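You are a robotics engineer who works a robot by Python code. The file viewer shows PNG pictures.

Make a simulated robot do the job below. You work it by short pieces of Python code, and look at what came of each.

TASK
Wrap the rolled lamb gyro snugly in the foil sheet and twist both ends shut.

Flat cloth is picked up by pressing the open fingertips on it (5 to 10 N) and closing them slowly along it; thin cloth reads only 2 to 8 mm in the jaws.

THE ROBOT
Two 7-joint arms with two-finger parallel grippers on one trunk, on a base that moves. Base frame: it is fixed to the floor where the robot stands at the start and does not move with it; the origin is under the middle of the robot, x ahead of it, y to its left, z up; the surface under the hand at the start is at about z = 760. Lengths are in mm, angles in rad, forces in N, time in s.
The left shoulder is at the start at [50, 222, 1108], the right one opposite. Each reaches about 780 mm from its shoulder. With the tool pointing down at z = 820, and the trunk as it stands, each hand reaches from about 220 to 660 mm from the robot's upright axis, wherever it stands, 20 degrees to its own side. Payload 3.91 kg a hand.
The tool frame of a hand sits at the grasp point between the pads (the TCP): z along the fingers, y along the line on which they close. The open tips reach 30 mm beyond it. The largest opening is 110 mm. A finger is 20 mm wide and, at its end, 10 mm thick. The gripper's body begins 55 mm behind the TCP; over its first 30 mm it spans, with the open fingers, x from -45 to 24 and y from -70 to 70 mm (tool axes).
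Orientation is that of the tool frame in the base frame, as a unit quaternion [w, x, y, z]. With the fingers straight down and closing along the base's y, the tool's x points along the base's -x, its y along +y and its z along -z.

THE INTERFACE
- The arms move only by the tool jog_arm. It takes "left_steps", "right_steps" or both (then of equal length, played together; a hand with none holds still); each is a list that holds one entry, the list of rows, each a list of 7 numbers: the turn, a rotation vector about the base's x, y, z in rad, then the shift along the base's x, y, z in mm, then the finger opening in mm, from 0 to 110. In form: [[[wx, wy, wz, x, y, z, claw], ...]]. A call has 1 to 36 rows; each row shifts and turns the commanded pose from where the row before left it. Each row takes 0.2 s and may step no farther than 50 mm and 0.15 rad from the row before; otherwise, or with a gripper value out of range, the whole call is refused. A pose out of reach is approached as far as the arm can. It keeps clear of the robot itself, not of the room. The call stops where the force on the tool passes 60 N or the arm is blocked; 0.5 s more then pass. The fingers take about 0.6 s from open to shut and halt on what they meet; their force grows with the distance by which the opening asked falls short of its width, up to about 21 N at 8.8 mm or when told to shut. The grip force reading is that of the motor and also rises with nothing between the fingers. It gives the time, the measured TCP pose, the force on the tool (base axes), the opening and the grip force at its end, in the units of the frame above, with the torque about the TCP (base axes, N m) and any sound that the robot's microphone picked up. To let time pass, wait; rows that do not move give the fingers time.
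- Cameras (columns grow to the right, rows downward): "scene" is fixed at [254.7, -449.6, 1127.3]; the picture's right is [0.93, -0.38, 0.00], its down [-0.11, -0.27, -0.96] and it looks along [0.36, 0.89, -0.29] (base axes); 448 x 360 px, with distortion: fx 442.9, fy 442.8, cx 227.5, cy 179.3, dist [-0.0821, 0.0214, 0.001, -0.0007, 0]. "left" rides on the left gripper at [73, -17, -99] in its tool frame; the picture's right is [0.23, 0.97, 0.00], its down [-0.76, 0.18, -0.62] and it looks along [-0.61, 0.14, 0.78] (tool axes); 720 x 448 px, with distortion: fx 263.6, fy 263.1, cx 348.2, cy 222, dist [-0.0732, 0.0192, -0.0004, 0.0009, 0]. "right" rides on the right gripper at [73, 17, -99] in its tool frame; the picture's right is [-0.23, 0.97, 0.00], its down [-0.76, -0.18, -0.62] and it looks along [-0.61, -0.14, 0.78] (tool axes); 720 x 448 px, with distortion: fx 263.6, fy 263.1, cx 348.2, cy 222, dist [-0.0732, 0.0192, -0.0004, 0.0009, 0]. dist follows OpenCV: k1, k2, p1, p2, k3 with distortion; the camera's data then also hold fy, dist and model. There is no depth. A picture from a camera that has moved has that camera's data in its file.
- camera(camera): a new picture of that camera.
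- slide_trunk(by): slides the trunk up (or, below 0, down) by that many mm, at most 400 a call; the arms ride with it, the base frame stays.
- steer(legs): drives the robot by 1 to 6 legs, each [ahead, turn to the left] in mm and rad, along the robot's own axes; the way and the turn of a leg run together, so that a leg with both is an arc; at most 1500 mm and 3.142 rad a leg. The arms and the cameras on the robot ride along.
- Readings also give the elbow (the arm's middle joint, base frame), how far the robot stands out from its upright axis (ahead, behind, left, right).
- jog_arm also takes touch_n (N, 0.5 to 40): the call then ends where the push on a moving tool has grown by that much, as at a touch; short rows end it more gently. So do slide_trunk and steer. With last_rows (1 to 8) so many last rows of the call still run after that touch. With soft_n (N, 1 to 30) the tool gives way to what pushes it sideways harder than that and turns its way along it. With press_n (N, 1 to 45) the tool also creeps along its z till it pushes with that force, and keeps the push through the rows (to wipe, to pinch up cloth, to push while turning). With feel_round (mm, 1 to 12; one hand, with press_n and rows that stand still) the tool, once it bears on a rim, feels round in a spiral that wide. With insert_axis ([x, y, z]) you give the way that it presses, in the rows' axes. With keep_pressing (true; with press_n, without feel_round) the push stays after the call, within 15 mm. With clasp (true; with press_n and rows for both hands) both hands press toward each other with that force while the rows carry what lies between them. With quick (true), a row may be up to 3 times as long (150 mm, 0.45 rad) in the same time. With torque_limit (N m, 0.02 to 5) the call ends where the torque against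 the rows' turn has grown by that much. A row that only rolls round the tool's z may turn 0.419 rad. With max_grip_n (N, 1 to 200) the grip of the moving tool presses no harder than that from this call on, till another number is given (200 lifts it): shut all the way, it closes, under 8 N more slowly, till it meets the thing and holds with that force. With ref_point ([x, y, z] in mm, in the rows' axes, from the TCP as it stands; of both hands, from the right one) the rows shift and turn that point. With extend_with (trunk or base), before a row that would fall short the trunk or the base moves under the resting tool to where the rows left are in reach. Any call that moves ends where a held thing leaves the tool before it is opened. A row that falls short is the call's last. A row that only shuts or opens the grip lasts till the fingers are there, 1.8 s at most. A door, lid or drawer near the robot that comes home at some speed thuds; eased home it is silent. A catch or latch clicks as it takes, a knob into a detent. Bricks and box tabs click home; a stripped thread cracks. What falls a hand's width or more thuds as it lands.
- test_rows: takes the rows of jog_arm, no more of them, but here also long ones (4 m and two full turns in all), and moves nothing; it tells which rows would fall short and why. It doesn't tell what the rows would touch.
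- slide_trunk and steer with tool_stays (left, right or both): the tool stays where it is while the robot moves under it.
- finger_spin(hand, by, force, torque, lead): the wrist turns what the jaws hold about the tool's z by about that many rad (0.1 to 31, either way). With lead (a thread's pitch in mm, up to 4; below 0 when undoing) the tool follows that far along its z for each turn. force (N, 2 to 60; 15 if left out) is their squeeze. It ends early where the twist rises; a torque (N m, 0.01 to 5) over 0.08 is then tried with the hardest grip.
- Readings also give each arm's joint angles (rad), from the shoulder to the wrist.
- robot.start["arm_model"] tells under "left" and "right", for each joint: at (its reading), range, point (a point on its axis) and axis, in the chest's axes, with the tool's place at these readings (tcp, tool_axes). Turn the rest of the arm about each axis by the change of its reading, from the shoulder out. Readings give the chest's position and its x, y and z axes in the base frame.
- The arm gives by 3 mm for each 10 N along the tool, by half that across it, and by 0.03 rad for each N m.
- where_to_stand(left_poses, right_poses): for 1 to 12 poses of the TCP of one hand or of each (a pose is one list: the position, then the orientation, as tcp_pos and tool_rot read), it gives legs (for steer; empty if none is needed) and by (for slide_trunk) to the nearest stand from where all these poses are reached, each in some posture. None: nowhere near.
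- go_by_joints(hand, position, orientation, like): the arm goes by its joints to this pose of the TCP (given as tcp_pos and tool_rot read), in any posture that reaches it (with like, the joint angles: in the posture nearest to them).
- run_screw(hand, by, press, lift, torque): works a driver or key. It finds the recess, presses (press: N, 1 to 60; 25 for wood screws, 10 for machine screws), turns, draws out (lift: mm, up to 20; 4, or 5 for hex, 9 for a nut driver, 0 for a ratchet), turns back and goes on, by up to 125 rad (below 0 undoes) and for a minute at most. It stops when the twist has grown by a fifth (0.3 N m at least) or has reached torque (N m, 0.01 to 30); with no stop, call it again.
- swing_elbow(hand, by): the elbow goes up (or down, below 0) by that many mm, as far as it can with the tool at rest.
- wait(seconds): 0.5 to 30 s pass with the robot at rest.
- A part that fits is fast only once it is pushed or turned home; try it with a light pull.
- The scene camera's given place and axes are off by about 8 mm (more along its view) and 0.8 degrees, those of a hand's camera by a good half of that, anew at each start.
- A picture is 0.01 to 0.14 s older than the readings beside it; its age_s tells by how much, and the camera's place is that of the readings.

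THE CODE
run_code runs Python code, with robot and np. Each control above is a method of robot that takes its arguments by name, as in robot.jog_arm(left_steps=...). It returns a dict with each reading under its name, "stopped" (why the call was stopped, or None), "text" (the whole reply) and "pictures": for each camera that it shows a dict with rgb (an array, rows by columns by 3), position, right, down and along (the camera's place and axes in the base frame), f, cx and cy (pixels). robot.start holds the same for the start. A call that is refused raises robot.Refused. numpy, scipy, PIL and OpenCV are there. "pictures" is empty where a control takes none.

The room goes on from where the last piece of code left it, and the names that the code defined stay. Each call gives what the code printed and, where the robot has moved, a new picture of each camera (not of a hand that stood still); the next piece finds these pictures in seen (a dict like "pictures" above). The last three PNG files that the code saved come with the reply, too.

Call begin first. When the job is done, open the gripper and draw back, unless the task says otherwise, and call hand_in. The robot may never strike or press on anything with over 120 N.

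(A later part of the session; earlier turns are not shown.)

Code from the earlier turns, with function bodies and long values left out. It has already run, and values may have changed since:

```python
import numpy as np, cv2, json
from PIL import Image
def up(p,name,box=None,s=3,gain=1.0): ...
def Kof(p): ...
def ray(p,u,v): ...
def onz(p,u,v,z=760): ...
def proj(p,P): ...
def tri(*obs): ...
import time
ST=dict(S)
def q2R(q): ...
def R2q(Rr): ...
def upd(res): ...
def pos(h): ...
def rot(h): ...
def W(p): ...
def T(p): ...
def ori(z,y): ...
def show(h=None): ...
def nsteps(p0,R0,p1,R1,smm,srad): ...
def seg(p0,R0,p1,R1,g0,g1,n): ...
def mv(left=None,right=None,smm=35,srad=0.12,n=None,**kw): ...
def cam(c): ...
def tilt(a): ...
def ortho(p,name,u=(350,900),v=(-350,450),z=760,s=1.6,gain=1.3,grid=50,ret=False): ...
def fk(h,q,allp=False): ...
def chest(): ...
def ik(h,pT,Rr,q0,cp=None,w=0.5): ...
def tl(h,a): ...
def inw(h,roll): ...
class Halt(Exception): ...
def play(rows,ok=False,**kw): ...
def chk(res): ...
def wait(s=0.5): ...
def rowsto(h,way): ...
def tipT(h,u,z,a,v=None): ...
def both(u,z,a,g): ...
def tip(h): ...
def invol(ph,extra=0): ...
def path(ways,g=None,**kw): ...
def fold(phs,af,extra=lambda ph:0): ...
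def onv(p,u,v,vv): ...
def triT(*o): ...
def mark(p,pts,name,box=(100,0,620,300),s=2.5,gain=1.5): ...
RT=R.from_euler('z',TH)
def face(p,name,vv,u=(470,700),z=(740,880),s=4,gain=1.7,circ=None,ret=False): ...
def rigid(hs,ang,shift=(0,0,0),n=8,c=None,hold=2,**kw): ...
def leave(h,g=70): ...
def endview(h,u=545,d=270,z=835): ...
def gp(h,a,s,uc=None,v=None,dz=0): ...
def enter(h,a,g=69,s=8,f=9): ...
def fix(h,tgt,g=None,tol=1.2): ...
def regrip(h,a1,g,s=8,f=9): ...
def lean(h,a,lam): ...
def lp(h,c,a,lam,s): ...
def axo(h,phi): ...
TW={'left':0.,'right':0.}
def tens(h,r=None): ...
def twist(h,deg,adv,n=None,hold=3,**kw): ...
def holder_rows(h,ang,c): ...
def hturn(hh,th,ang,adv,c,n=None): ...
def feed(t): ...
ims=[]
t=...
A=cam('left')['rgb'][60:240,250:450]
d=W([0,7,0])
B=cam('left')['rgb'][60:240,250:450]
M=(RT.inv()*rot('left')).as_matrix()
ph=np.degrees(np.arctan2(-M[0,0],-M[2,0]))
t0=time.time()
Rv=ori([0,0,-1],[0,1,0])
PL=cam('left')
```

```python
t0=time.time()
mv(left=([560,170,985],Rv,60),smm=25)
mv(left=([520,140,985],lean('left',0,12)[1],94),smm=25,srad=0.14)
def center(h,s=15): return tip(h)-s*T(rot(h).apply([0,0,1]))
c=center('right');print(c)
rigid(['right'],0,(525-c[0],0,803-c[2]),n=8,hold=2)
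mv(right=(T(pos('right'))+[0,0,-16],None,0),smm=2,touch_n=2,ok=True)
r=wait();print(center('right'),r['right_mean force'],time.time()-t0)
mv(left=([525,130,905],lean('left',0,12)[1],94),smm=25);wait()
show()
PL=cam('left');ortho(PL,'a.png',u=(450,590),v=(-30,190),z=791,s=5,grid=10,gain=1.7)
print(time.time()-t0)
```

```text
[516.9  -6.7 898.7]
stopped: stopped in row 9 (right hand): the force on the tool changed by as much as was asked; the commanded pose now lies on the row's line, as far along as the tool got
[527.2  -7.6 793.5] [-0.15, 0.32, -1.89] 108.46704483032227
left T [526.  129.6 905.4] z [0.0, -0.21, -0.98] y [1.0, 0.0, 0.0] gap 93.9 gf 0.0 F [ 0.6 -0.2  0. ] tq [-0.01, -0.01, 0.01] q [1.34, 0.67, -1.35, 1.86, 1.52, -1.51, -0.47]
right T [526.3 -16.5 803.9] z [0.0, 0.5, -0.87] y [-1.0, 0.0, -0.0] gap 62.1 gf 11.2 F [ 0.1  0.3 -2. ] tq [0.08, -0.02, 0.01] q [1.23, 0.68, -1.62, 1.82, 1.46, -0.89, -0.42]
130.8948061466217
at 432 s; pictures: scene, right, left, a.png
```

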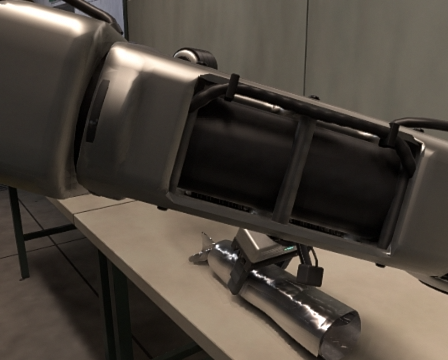

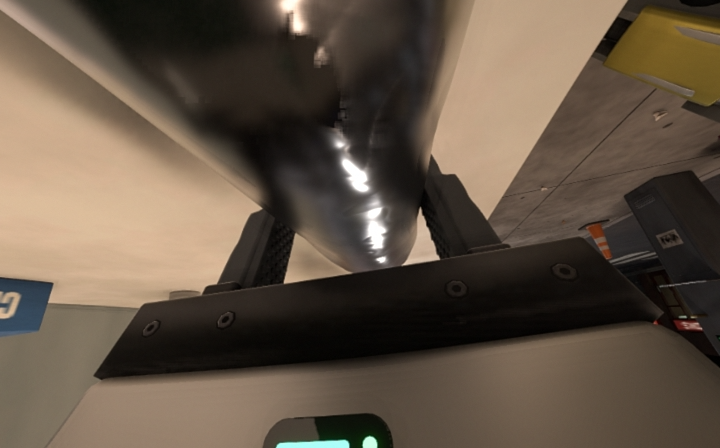

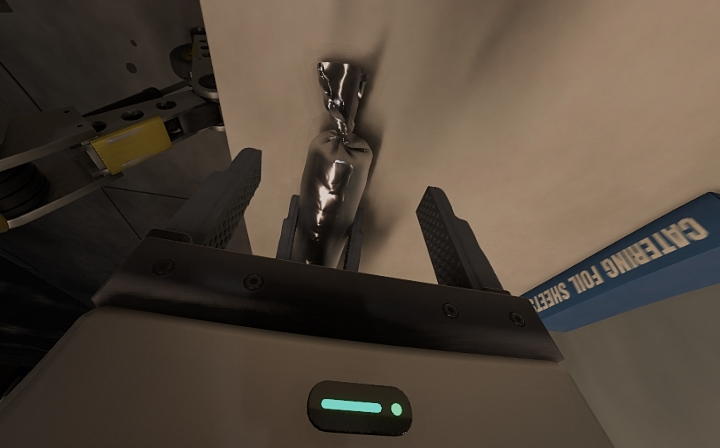

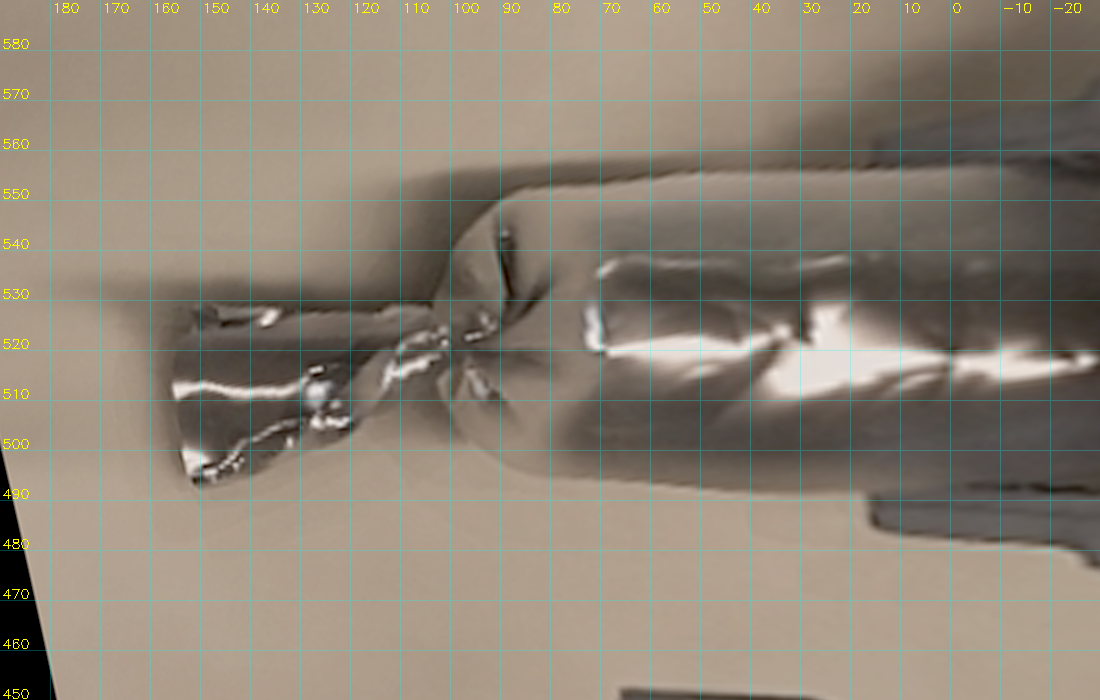

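```python
t0=time.time()
cL=[526.3,54,792]
mv(left=(*lp('left',cL,0,12,-62),90),smm=20);wait()
path({'left':[(*lp('left',cL,0,12,ss),gg) for ss,gg in((-45,90),(-28,88),(-12,84),(0,78),(8,72),(12,69),(12,69),(12,69))]},touch_n=6)
fix('left',lp('left',cL,0,12,12))
play({'left':[[0,0,0,0,0,0,0]]*5},max_grip_n=11)
show();print(time.time()-t0)
# right: open a little, slide outward, wiping toward the outer edge
p=T(pos('right'));Rr=rot('right')
way=[(p,Rr,68),(p,Rr,68)]
for v,a,lam,s in((-14,-3,27,14),(-22,-7,24,14),(-31,-10,21,13),(-40,-12,18,13),(-49,-12,15,12),(-57,-12,12,12),(-63,-11,10,12),(-63,-7,10,12),(-63,-3,10,12),(-63,1,10,12),(-63,5,10,12),(-63,5,10,12),(-63,5,10,12)):
    way.append((*lp('right',[527.5,v,792.3],a,lam,s),69))
path({'right':way});fix('right',way[-1][:2])
play({'right':[[0,0,0,0,0,0,0]]*4},max_grip_n=11)
show();print(time.time()-t0)
up(cam('scene'),'a.png',box=(160,200,400,360),s=5,gain=1.4)
```

```text
left T [527.3  57.  809.8] z [-0.0, -0.21, -0.98] y [1.0, -0.0, -0.0] gap 61.0 gf 10.3 F [-0.4  0.4  0. ] tq [0.0, 0.01, -0.04] q [1.21, 0.45, -1.48, 1.7, 1.32, -1.34, -0.4]
right T [526.4 -16.6 803.9] z [0.0, 0.5, -0.87] y [-1.0, 0.0, -0.0] gap 62.1 gf 11.2 F [ 0.8 -1.1 -0.7] tq [0.06, -0.07, -0.05] q [1.24, 0.69, -1.62, 1.83, 1.46, -0.9, -0.42]
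83.02295136451721
left T [527.5  57.1 809.8] z [0.0, -0.21, -0.98] y [1.0, 0.0, 0.0] gap 61.0 gf 10.0 F [ 0.5 -0.6  0.4] tq [-0.02, -0.03, 0.1] q [1.2, 0.45, -1.49, 1.7, 1.31, -1.34, -0.39]
right T [525.7 -66.5 810.3] z [0.09, 0.18, -0.98] y [-1.0, -0.0, -0.09] gap 63.9 gf 10.3 F [-0.6 -0.3 -0.1] tq [0.0, 0.01, 0.04] q [1.38, 0.68, -1.74, 1.92, 1.28, -1.17, -0.23]
142.95249772071838
at 445 s; pictures: scene, right, left, a.png
```

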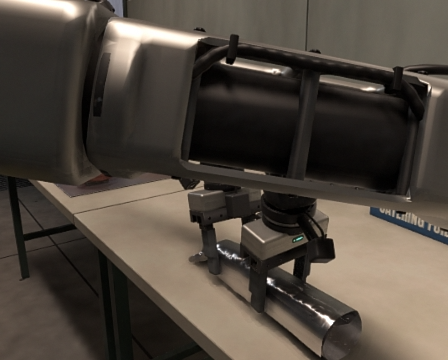

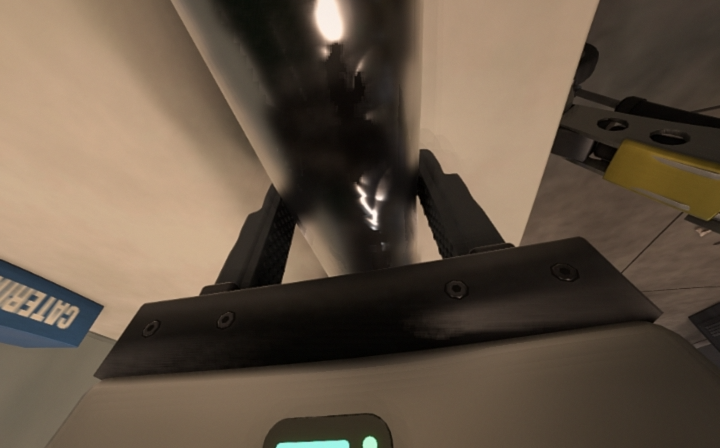

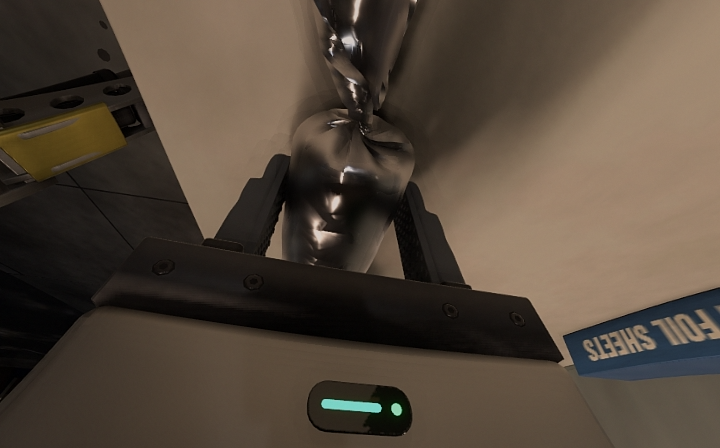

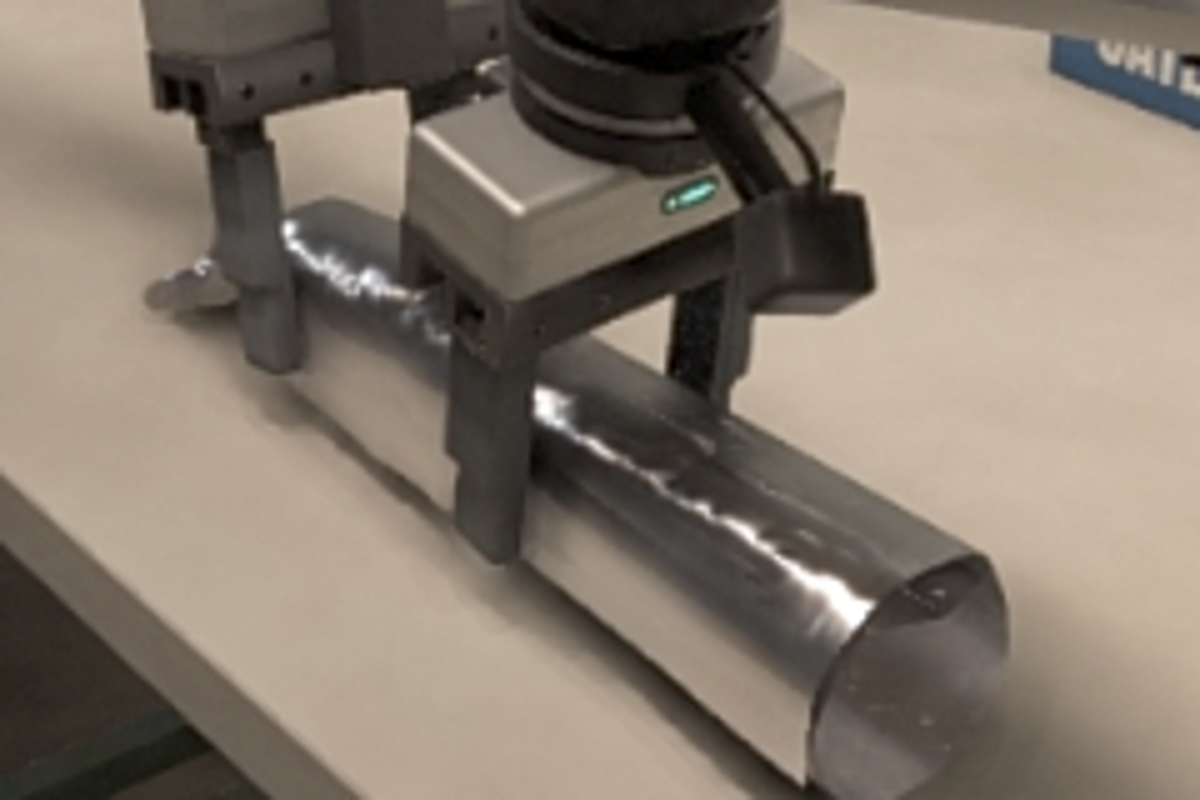

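```python
t0=time.time()
p=T(pos('left'));Rr=rot('left')
way=[(p,Rr,67),(p,Rr,67)]
for v,a,lam,s in((47,0,15,12),(38,-2,18,13),(29,-3,21,13),(20,-4,24,14),(11,-4,26,14),(3,-4,28,15),(-4,-3,28,15),(-4,1,28,15),(-4,5,28,15),(-4,8,28,15),(-4,8,28,15),(-4,8,28,15)):
    way.append((*lp('left',[527.2,v,792.3],a,lam,s),68.5))
path({'left':way},touch_n=7);fix('left',way[-1][:2])
play({'left':[[0,0,0,0,0,0,0]]*5},max_grip_n=13)
show();print(center('left'),time.time()-t0)
leave('right',70)
mv(right=([520,-230,930],ori([0.1,0.4,-1],[-1,0,0]),110),smm=40,srad=0.14)
c=center('left');rigid(['left'],0,(0,0,10),n=4,c=c,hold=2)
r=wait();print(r['left_mean force']);show();print(time.time()-t0)
```

```text
left T [525.3   1.8 806. ] z [0.12, -0.47, -0.88] y [0.99, -0.0, 0.14] gap 63.2 gf 12.0 F [-0.9  0.3 -0.5] tq [-0.03, -0.01, 0.02] q [1.09, 0.45, -1.45, 1.76, 1.18, -1.05, -0.39]
right T [526.  -66.6 810.3] z [0.09, 0.18, -0.98] y [-1.0, -0.0, -0.09] gap 63.9 gf 10.2 F [ 0.2  0.1 -0.2] tq [0.01, -0.01, -0.02] q [1.38, 0.68, -1.74, 1.92, 1.28, -1.17, -0.23]
[527.1  -5.2 792.9] 52.93270564079285
[-0.11, 0.21, -2.55]
left T [525.7   2.9 815.9] z [0.12, -0.47, -0.87] y [0.99, -0.0, 0.14] gap 63.2 gf 13.0 F [ 0.   0.2 -2.8] tq [0.02, 0.01, -0.01] q [1.1, 0.45, -1.44, 1.77, 1.18, -1.07, -0.38]
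right T [ 521.4 -231.8  931. ] z [0.09, 0.37, -0.92] y [-1.0, 0.03, -0.09] gap 109.9 gf 0.0 F [ 0.  -0.3  0.9] tq [0.01, -0.02, 0.02] q [1.5, 1.33, -1.51, 2.05, 1.76, -1.24, -0.81]
130.15183067321777
at 456 s; pictures: scene, right, left
```

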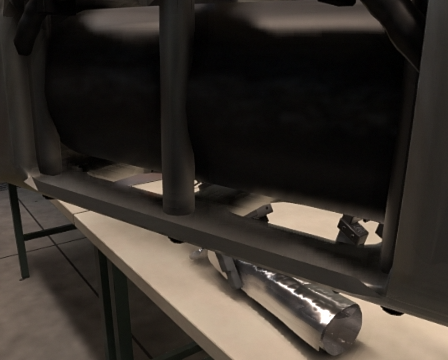

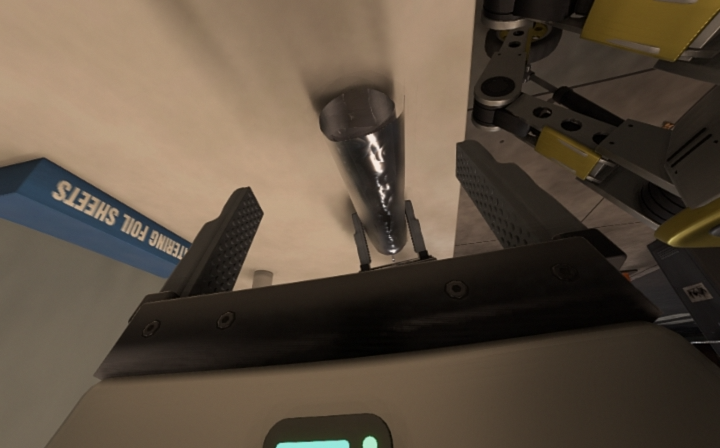

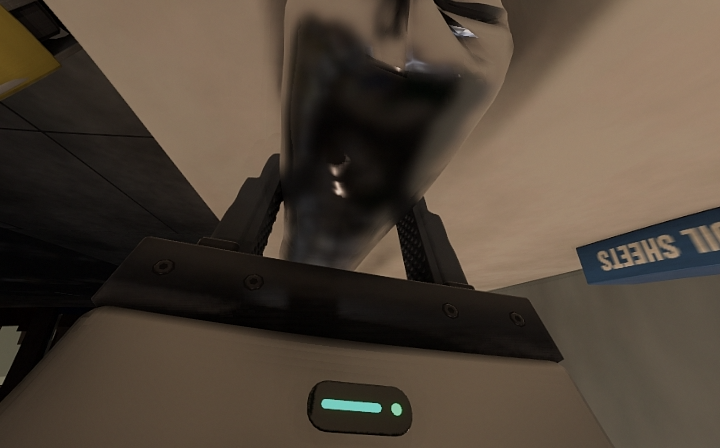

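```python
t0=time.time()
c=center('left')
mv(right=([520,-275,950],ori([0,0.7,-0.7],[-1,0,0]),110),smm=30,srad=0.14)
rigid(['left'],8,(520-c[0],0,902-c[2]),n=10,c=c,hold=2)
mv(right=([520,-262,901],axo('right',0),110),smm=25,srad=0.14);wait()
show();print(center('left'),T(ST['right_elbow']))
PRb=cam('right')
rows=[[*W([0,np.radians(180)/9,0]),0,0,0,110]]*9+[[0,0,0,0,0,0,110]]*2
play({'right':rows});wait()
show();print(T(ST['right_elbow']),time.time()-t0)
PR=cam('right')
Image.fromarray(np.vstack([np.hstack([face(p,'',vv,u=(455,585),circ=(520,902,31),s=5,z=(852,952),ret=True) for vv in(-191,-78)]) for p in(PRb,PR)])).save('b.png')
```

```text
left T [518.5   2.7 914.3] z [0.0, -0.47, -0.88] y [1.0, 0.0, 0.0] gap 62.6 gf 11.8 F [ 0.  -0.8 -2.2] tq [0.04, -0.01, 0.0] q [1.27, 0.44, -1.31, 1.8, 1.49, -1.29, -0.33]
right T [ 520.5 -260.9  900.7] z [-0.01, 1.0, -0.0] y [-1.0, -0.01, -0.0] gap 109.9 gf 0.2 F [0.9 0.2 0. ] tq [-0.05, 0.02, -0.03] q [0.36, 1.18, -0.67, 1.43, 2.85, -1.42, -1.9]
[518.5  -4.3 901.1] [ 253.3 -477.1  995.5]
left T [518.3   2.6 914.3] z [0.0, -0.47, -0.88] y [1.0, 0.0, 0.0] gap 62.6 gf 11.4 F [-0.1  0.1 -2.6] tq [0.04, 0.04, -0.02] q [1.27, 0.44, -1.31, 1.8, 1.49, -1.29, -0.33]
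right T [ 520.2 -260.   900.3] z [0.0, 1.0, -0.0] y [1.0, -0.0, 0.0] gap 109.9 gf 0.1 F [-1.2  0.5 -0.5] tq [-0.02, 0.01, -0.01] q [0.14, 0.96, -0.19, 1.44, 2.55, -1.51, 1.47]
[ 232.2 -451.1  939.6] 203.40945172309875
at 465 s; pictures: scene, right, left, b.png
```

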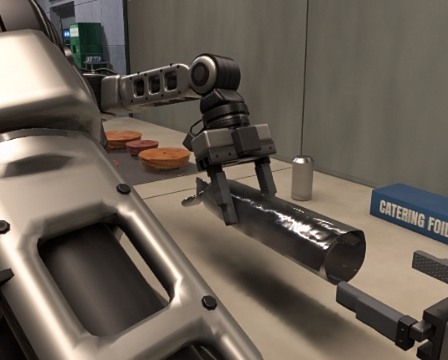

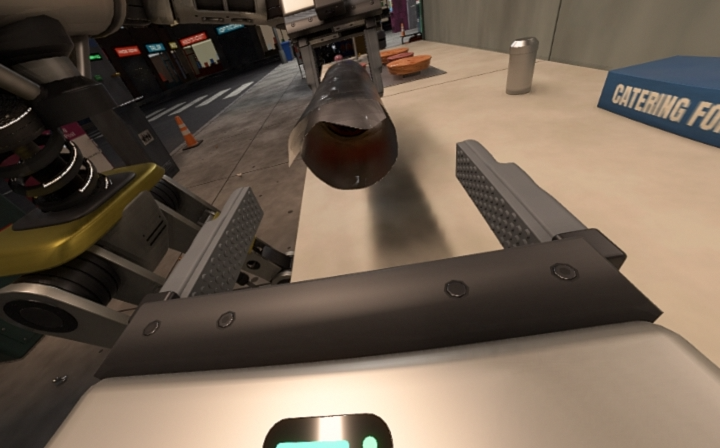

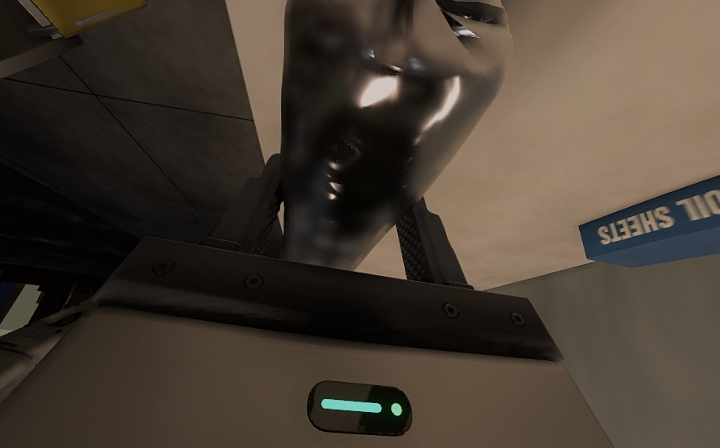

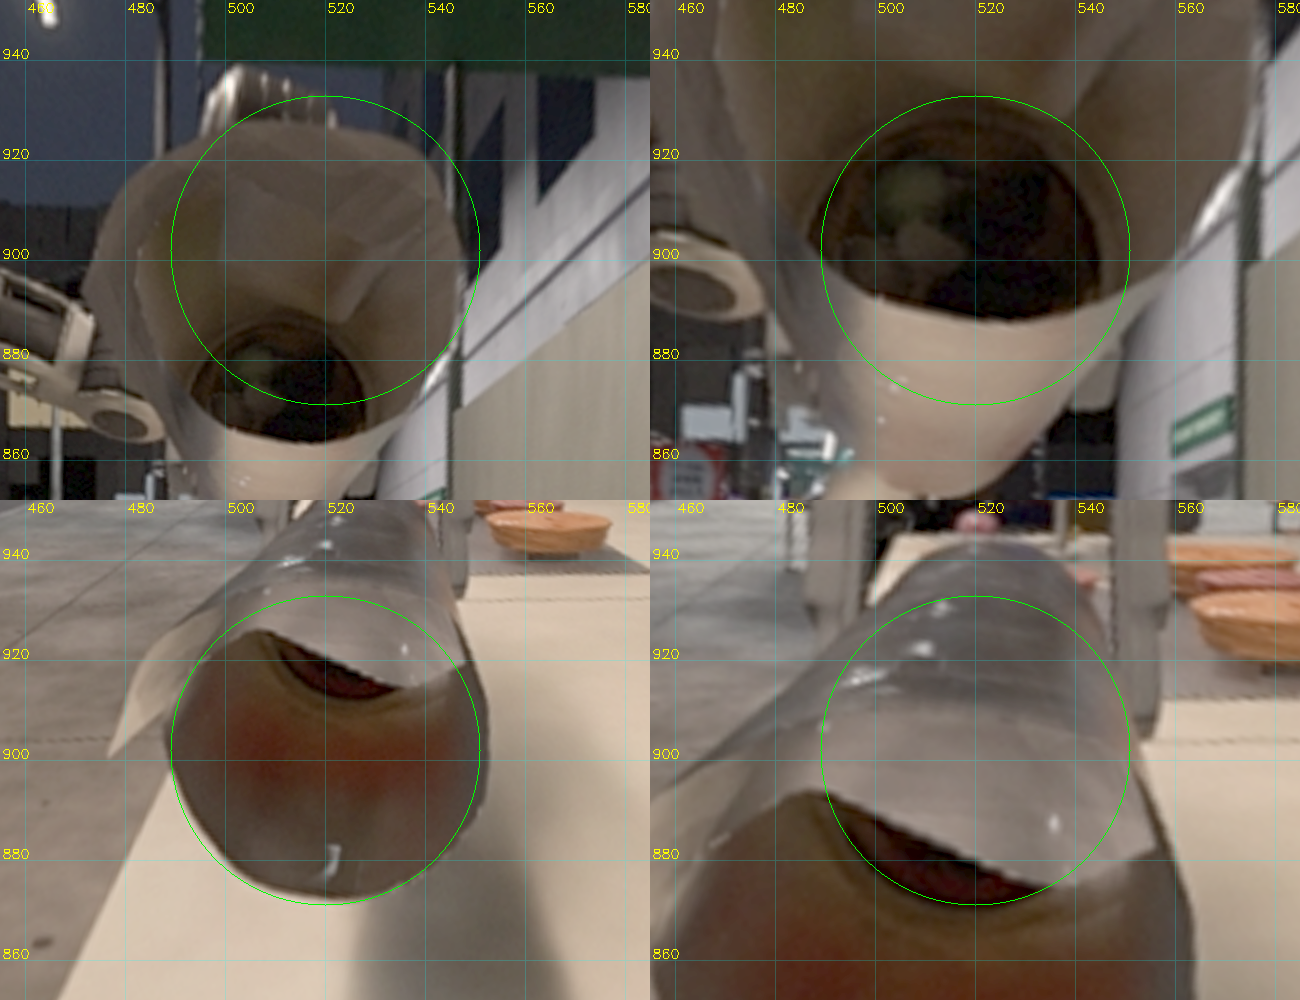

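```python
t0=time.time()
AX=np.array([517.5,900.]);Rr=axo('right',192)
mv(right=([AX[0],-225,AX[1]],Rr,110),smm=20)
mv(right=([AX[0],-168,AX[1]],Rr,110),smm=10);wait();fix('right',(np.array([AX[0],-168,AX[1]]),Rr))
show('right');A=cam('right')['rgb'][:280,150:550]
gs=[95,82,72,62,53,45,37,30,23,17,11,6,0,0,0,0]
rows=[[0,0,0,*W([0,0.5 if 5<g<65 else 0,0]),g] for g in gs]
r=play({'right':rows},max_grip_n=20)
show();print(tens('right',r),time.time()-t0)
B=cam('right')['rgb'][:280,150:550]
Image.fromarray((255*(np.hstack([A,B])/255.)**(1/1.4)).astype(np.uint8)).resize((1600,560),Image.BICUBIC).save('b.png')
up(cam('scene'),'a.png',box=(170,150,448,330),s=4.5,gain=1.4)
```

```text
right T [ 517.6 -169.   899.9] z [-0.0, 1.0, -0.0] y [0.98, 0.0, -0.21] gap 109.9 gf 0.1 F [ 0.1 -0.3  0.6] tq [-0.02, 0.03, 0.02] q [0.17, 0.89, -0.33, 1.65, 2.48, -1.24, 1.74]
left T [518.5   2.2 914.2] z [0.0, -0.47, -0.88] y [1.0, 0.0, 0.0] gap 62.6 gf 12.1 F [-0.1 -2.8 -2.9] tq [0.0, 0.03, 0.04] q [1.27, 0.44, -1.31, 1.8, 1.49, -1.29, -0.33]
right T [ 519.5 -161.6  897.6] z [0.01, 1.0, -0.0] y [0.98, -0.01, -0.21] gap 1.7 gf 20.8 F [-1.   2.   0.6] tq [-0.01, -0.04, 0.04] q [0.17, 0.88, -0.34, 1.66, 2.46, -1.22, 1.75]
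(1.9610657851156779, array([-0.5,  2. , -0. ]), array([ 0.1, -2. , -2.8])) 113.363516330719
at 474 s; pictures: scene, right, b.png, a.png
```

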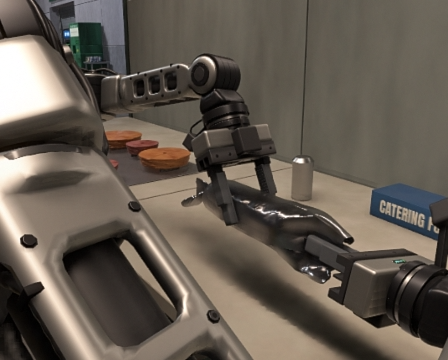

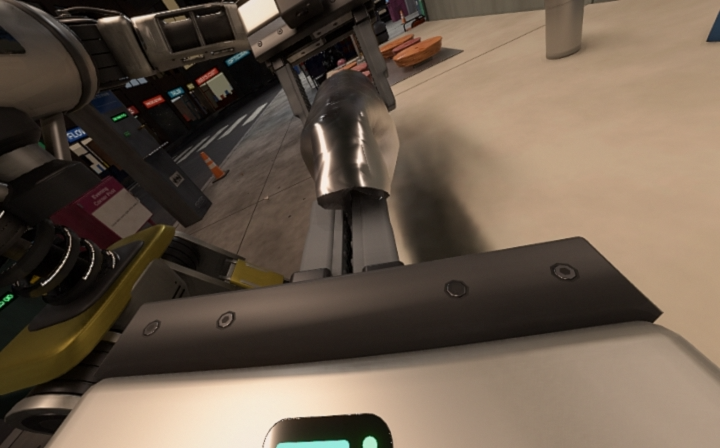

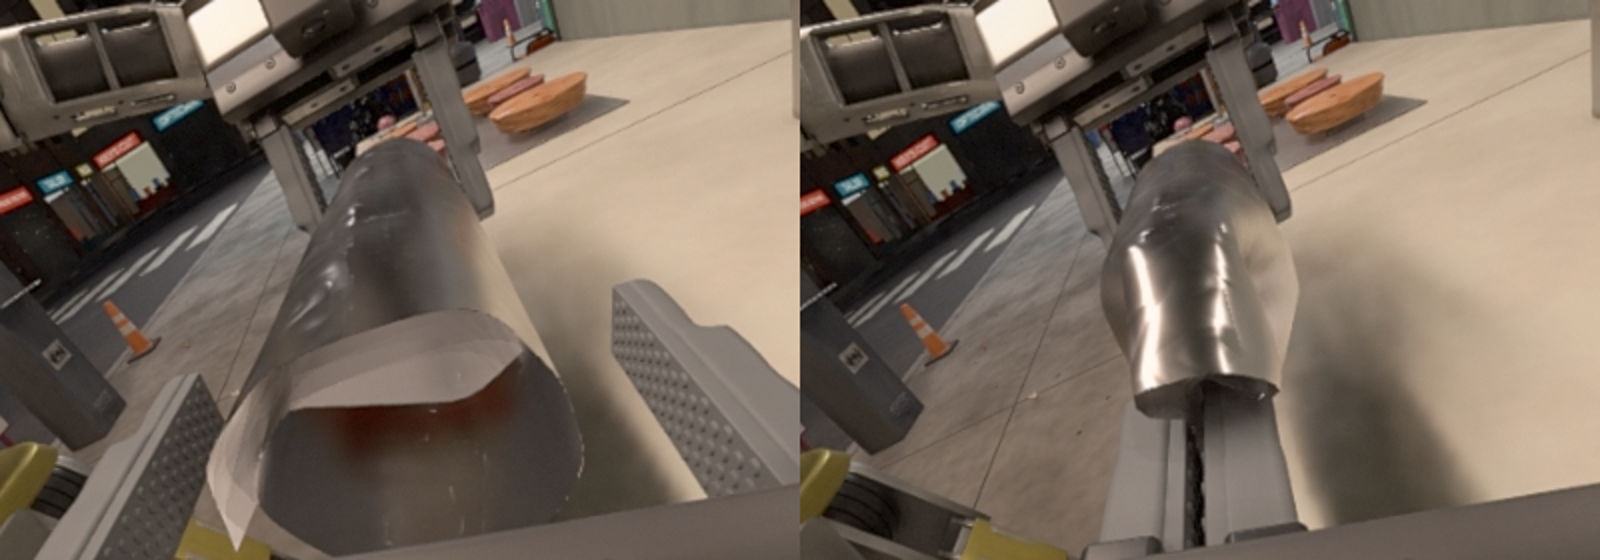

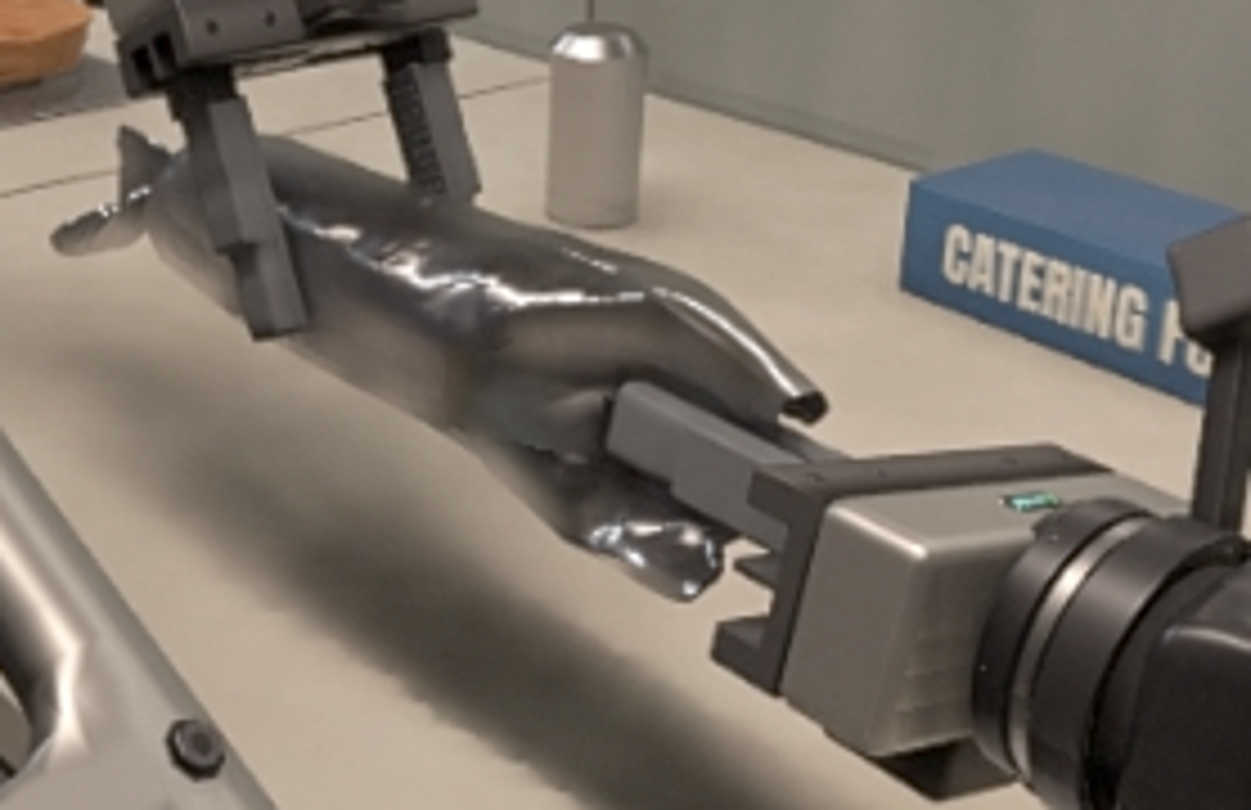

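```python
t0=time.time()
def feed(t): return float(np.clip(2.9+(t-3)*0.7,0,5.5))
ims=[];t=2.0;TW['right']=0.
for i in range(4):
    t=twist('right',40,feed(t))
    ims.append(cam('scene')['rgb'][170:310,220:400])
    if t>8 or abs(T(ST['right_torque'])[1])>0.3: break
Image.fromarray((255*(np.hstack(ims)/255.)**(1/1.4)).astype(np.uint8)).resize((int(180*len(ims)*2.2),int(140*2.2)),Image.BICUBIC).save('b.png')
up(cam('right'),'a.png',box=(150,0,550,280),s=3,gain=1.4)
print(T(ST['right_elbow']),time.time()-t0)
```

```text
right tw 40.0 tip [ 519.4 -128.1  897.7] tension 3.8 [-0.1  3.8 -0.2] [ 0.3 -3.8 -3.4] tq [0.02, 0.1, 0.02] gap 2.3 q7 1.136
right tw 80.0 tip [ 517.6 -124.5  896.9] tension 3.7 [-0.5  3.7  0.1] [ 0.3 -3.7 -2.7] tq [-0.02, 0.07, 0.02] gap 2.3 q7 0.517
right tw 120.0 tip [ 518.2 -121.5  898.2] tension 3.4 [-0.1  3.5  0.1] [ 0.1 -3.3 -2.8] tq [0.01, 0.09, 0.0] gap 2.3 q7 -0.115
right tw 160.0 tip [ 517.1 -117.5  897.5] tension 5.6 [0.3 5.5 0.2] [-0.7 -5.7 -2.7] tq [-0.0, 0.14, 0.0] gap 2.3 q7 -0.763
[ 233.3 -336.3  845.6] 125.77401638031006
at 480 s; pictures: scene, right, b.png, a.png
```

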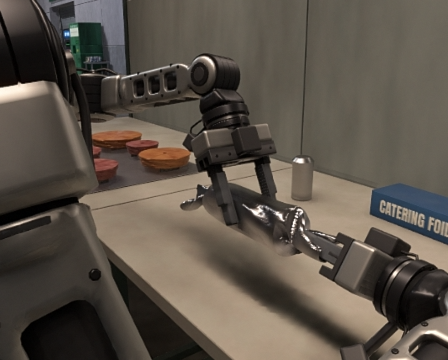

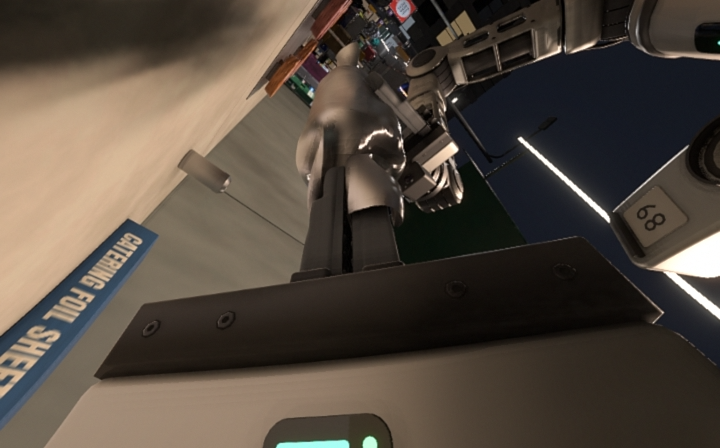

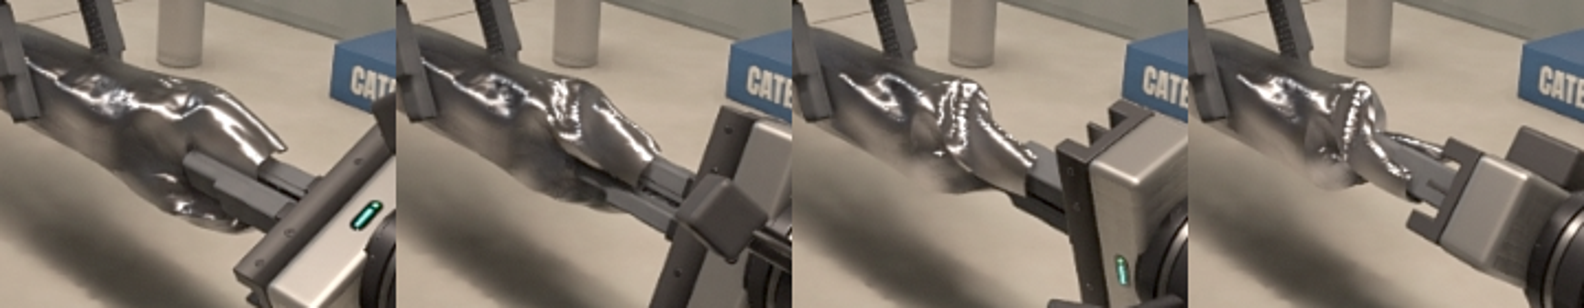

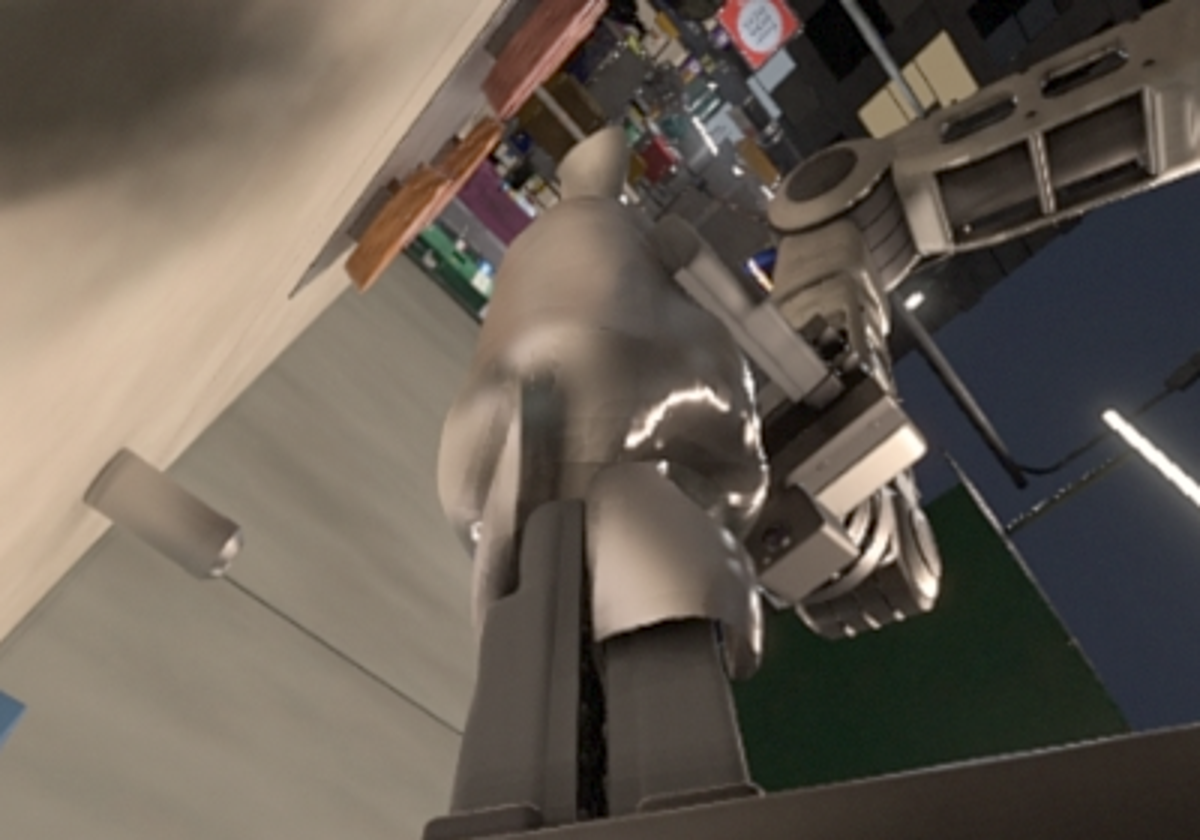

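```python
t0=time.time()
ims=[]
for i in range(4):
    room=np.degrees(ST['right_joint angles'][6]+2.92)
    if room<8: break
    d=min(35,room)
    t=twist('right',d,feed(t)*d/40)
    ims.append(cam('scene')['rgb'][170:310,220:400])
    if t>8 or abs(T(ST['right_torque'])[1])>0.3: break
print(T(ST['right_elbow']),time.time()-t0)
CA=np.array([518.3,0,900.])
print(robot.test_rows(left_steps=[rowsto('left',holder_rows('left',40,CA))])['text'])
Image.fromarray((255*(np.hstack(ims)/255.)**(1/1.4)).astype(np.uint8)).resize((int(180*len(ims)*2.2),int(140*2.2)),Image.BICUBIC).save('b.png')
up(cam('right'),'a.png',box=(150,0,550,280),s=3,gain=1.4)
```

```text
right tw 195.0 tip [ 517.3 -111.5  897.8] tension 6.5 [ 0.9  6.4 -0.1] [-0.6 -6.5 -2.5] tq [-0.01, 0.21, -0.03] gap 2.3 q7 -1.34
right tw 230.0 tip [ 518.8 -110.   896.7] tension 7.7 [ 1.   7.5 -0. ] [-1.3 -8.  -2.4] tq [-0.04, 0.34, -0.08] gap 2.3 q7 -1.93
[ 239.1 -300.6  833.2] 75.33425068855286
every row is in reach
at 483 s; pictures: scene, right, b.png, a.png
```

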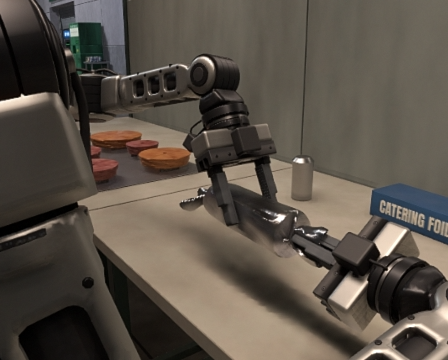

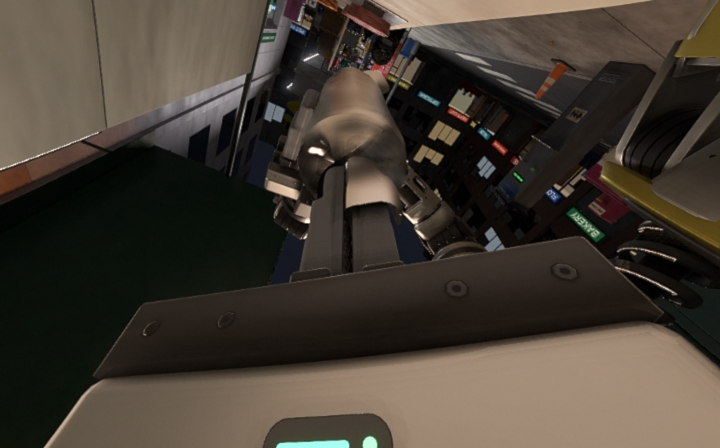

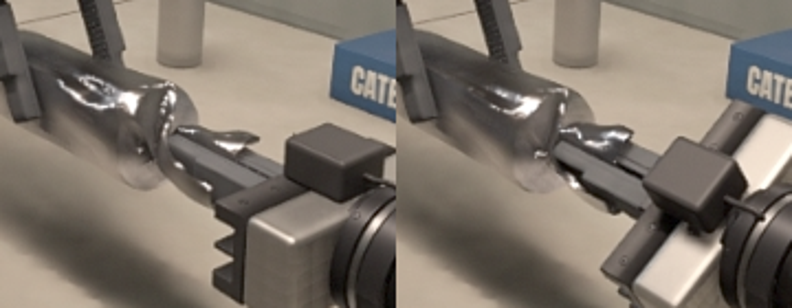

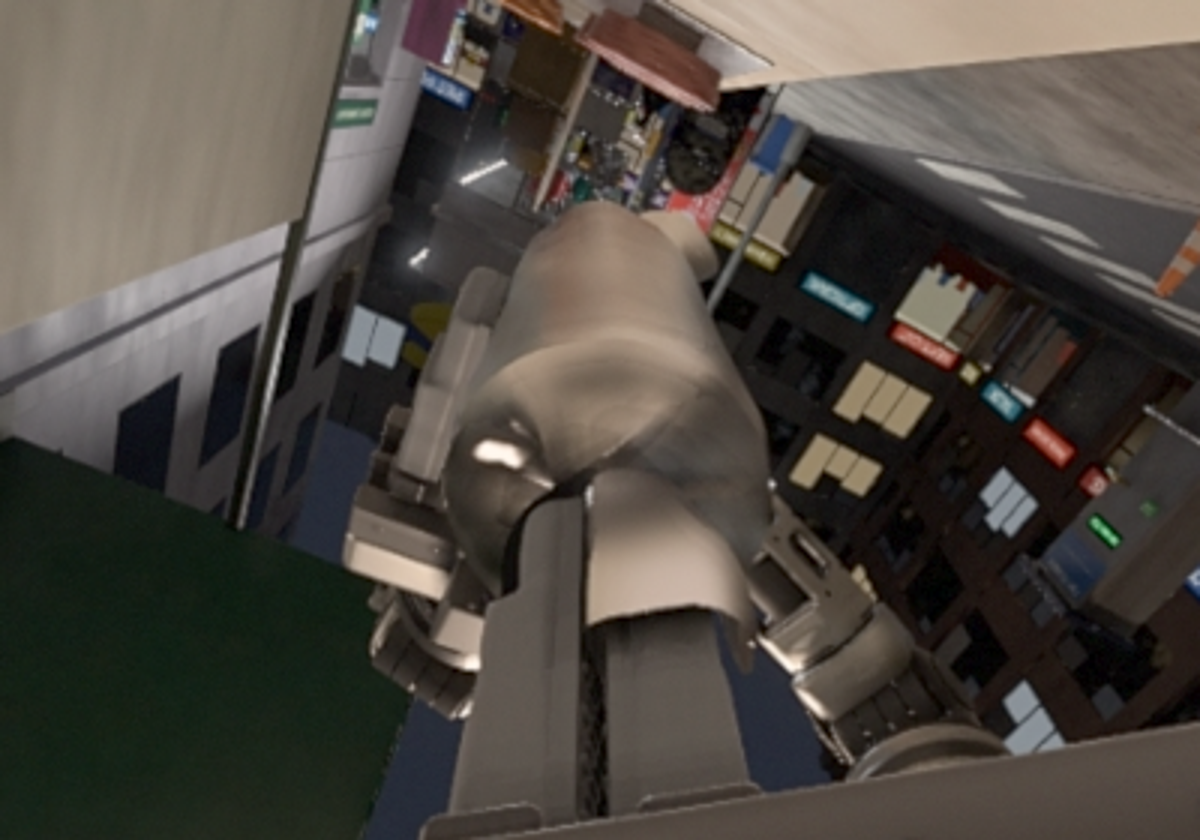

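```python
t0=time.time()
t=twist('right',0,3.5,n=3)
t=twist('right',-10,1,n=2)
r=play({'right':[[0,0,0,0,0,0,g] for g in(6,8,9,9,9)]});print(tens('right',r),ST['right_torque'])
A=cam('right')['rgb'][:280,150:550]
d=W([0,-4,0])
r=play({'right':[[0,0,0,*d,9]]*18+[[0,0,0,0,0,0,9]]*2},touch_n=6,ok=True)
show();print(tens('right',r),T(ST['right_elbow']),time.time()-t0)
PR=cam('right');B=PR['rgb'][:280,150:550]
Image.fromarray((255*(np.hstack([A,B])/255.)**(1/1.4)).astype(np.uint8)).resize((1600,560),Image.BICUBIC).save('b.png')
up(cam('scene'),'a.png',box=(170,150,448,330),s=4.5,gain=1.4)
```

```text
right tw 230.0 tip [ 518.1 -106.2  897. ] tension 5.7 [1.4 5.6 0.1] [-1.5 -5.8 -2.5] tq [-0.02, 0.28, 0.0] gap 2.3 q7 -1.929
right tw 220.0 tip [ 517.1 -105.5  896.9] tension 3.3 [ 1.5  3.3 -0.2] [-1.3 -3.3 -2.2] tq [-0.04, 0.09, -0.07] gap 2.3 q7 -1.768
(1.3798161676883245, array([ 1.2,  1.4, -0.5]), array([-1. , -1.4, -2.3])) [-0.02, -0.03, 0.01]
left T [518.8   2.5 914. ] z [0.0, -0.47, -0.88] y [1.0, -0.0, 0.0] gap 62.1 gf 12.6 F [ 0.5  0.  -2.9] tq [0.03, 0.0, 0.03] q [1.27, 0.44, -1.31, 1.8, 1.49, -1.29, -0.33]
right T [ 516.6 -206.   898. ] z [-0.0, 1.0, -0.0] y [-0.88, -0.0, -0.47] gap 9.1 gf 0.2 F [0.4 0.  0.5] tq [-0.01, 0.02, -0.02] q [0.14, 0.42, 0.27, 1.57, 1.99, -1.76, -1.8]
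(-0.01832888206150954, array([0., 0., 0.]), array([-0.1,  0.1, -2.6])) [ 240.5 -336.2  845.3] 116.55436873435974
at 491 s; pictures: scene, right, left, b.png, a.png
```

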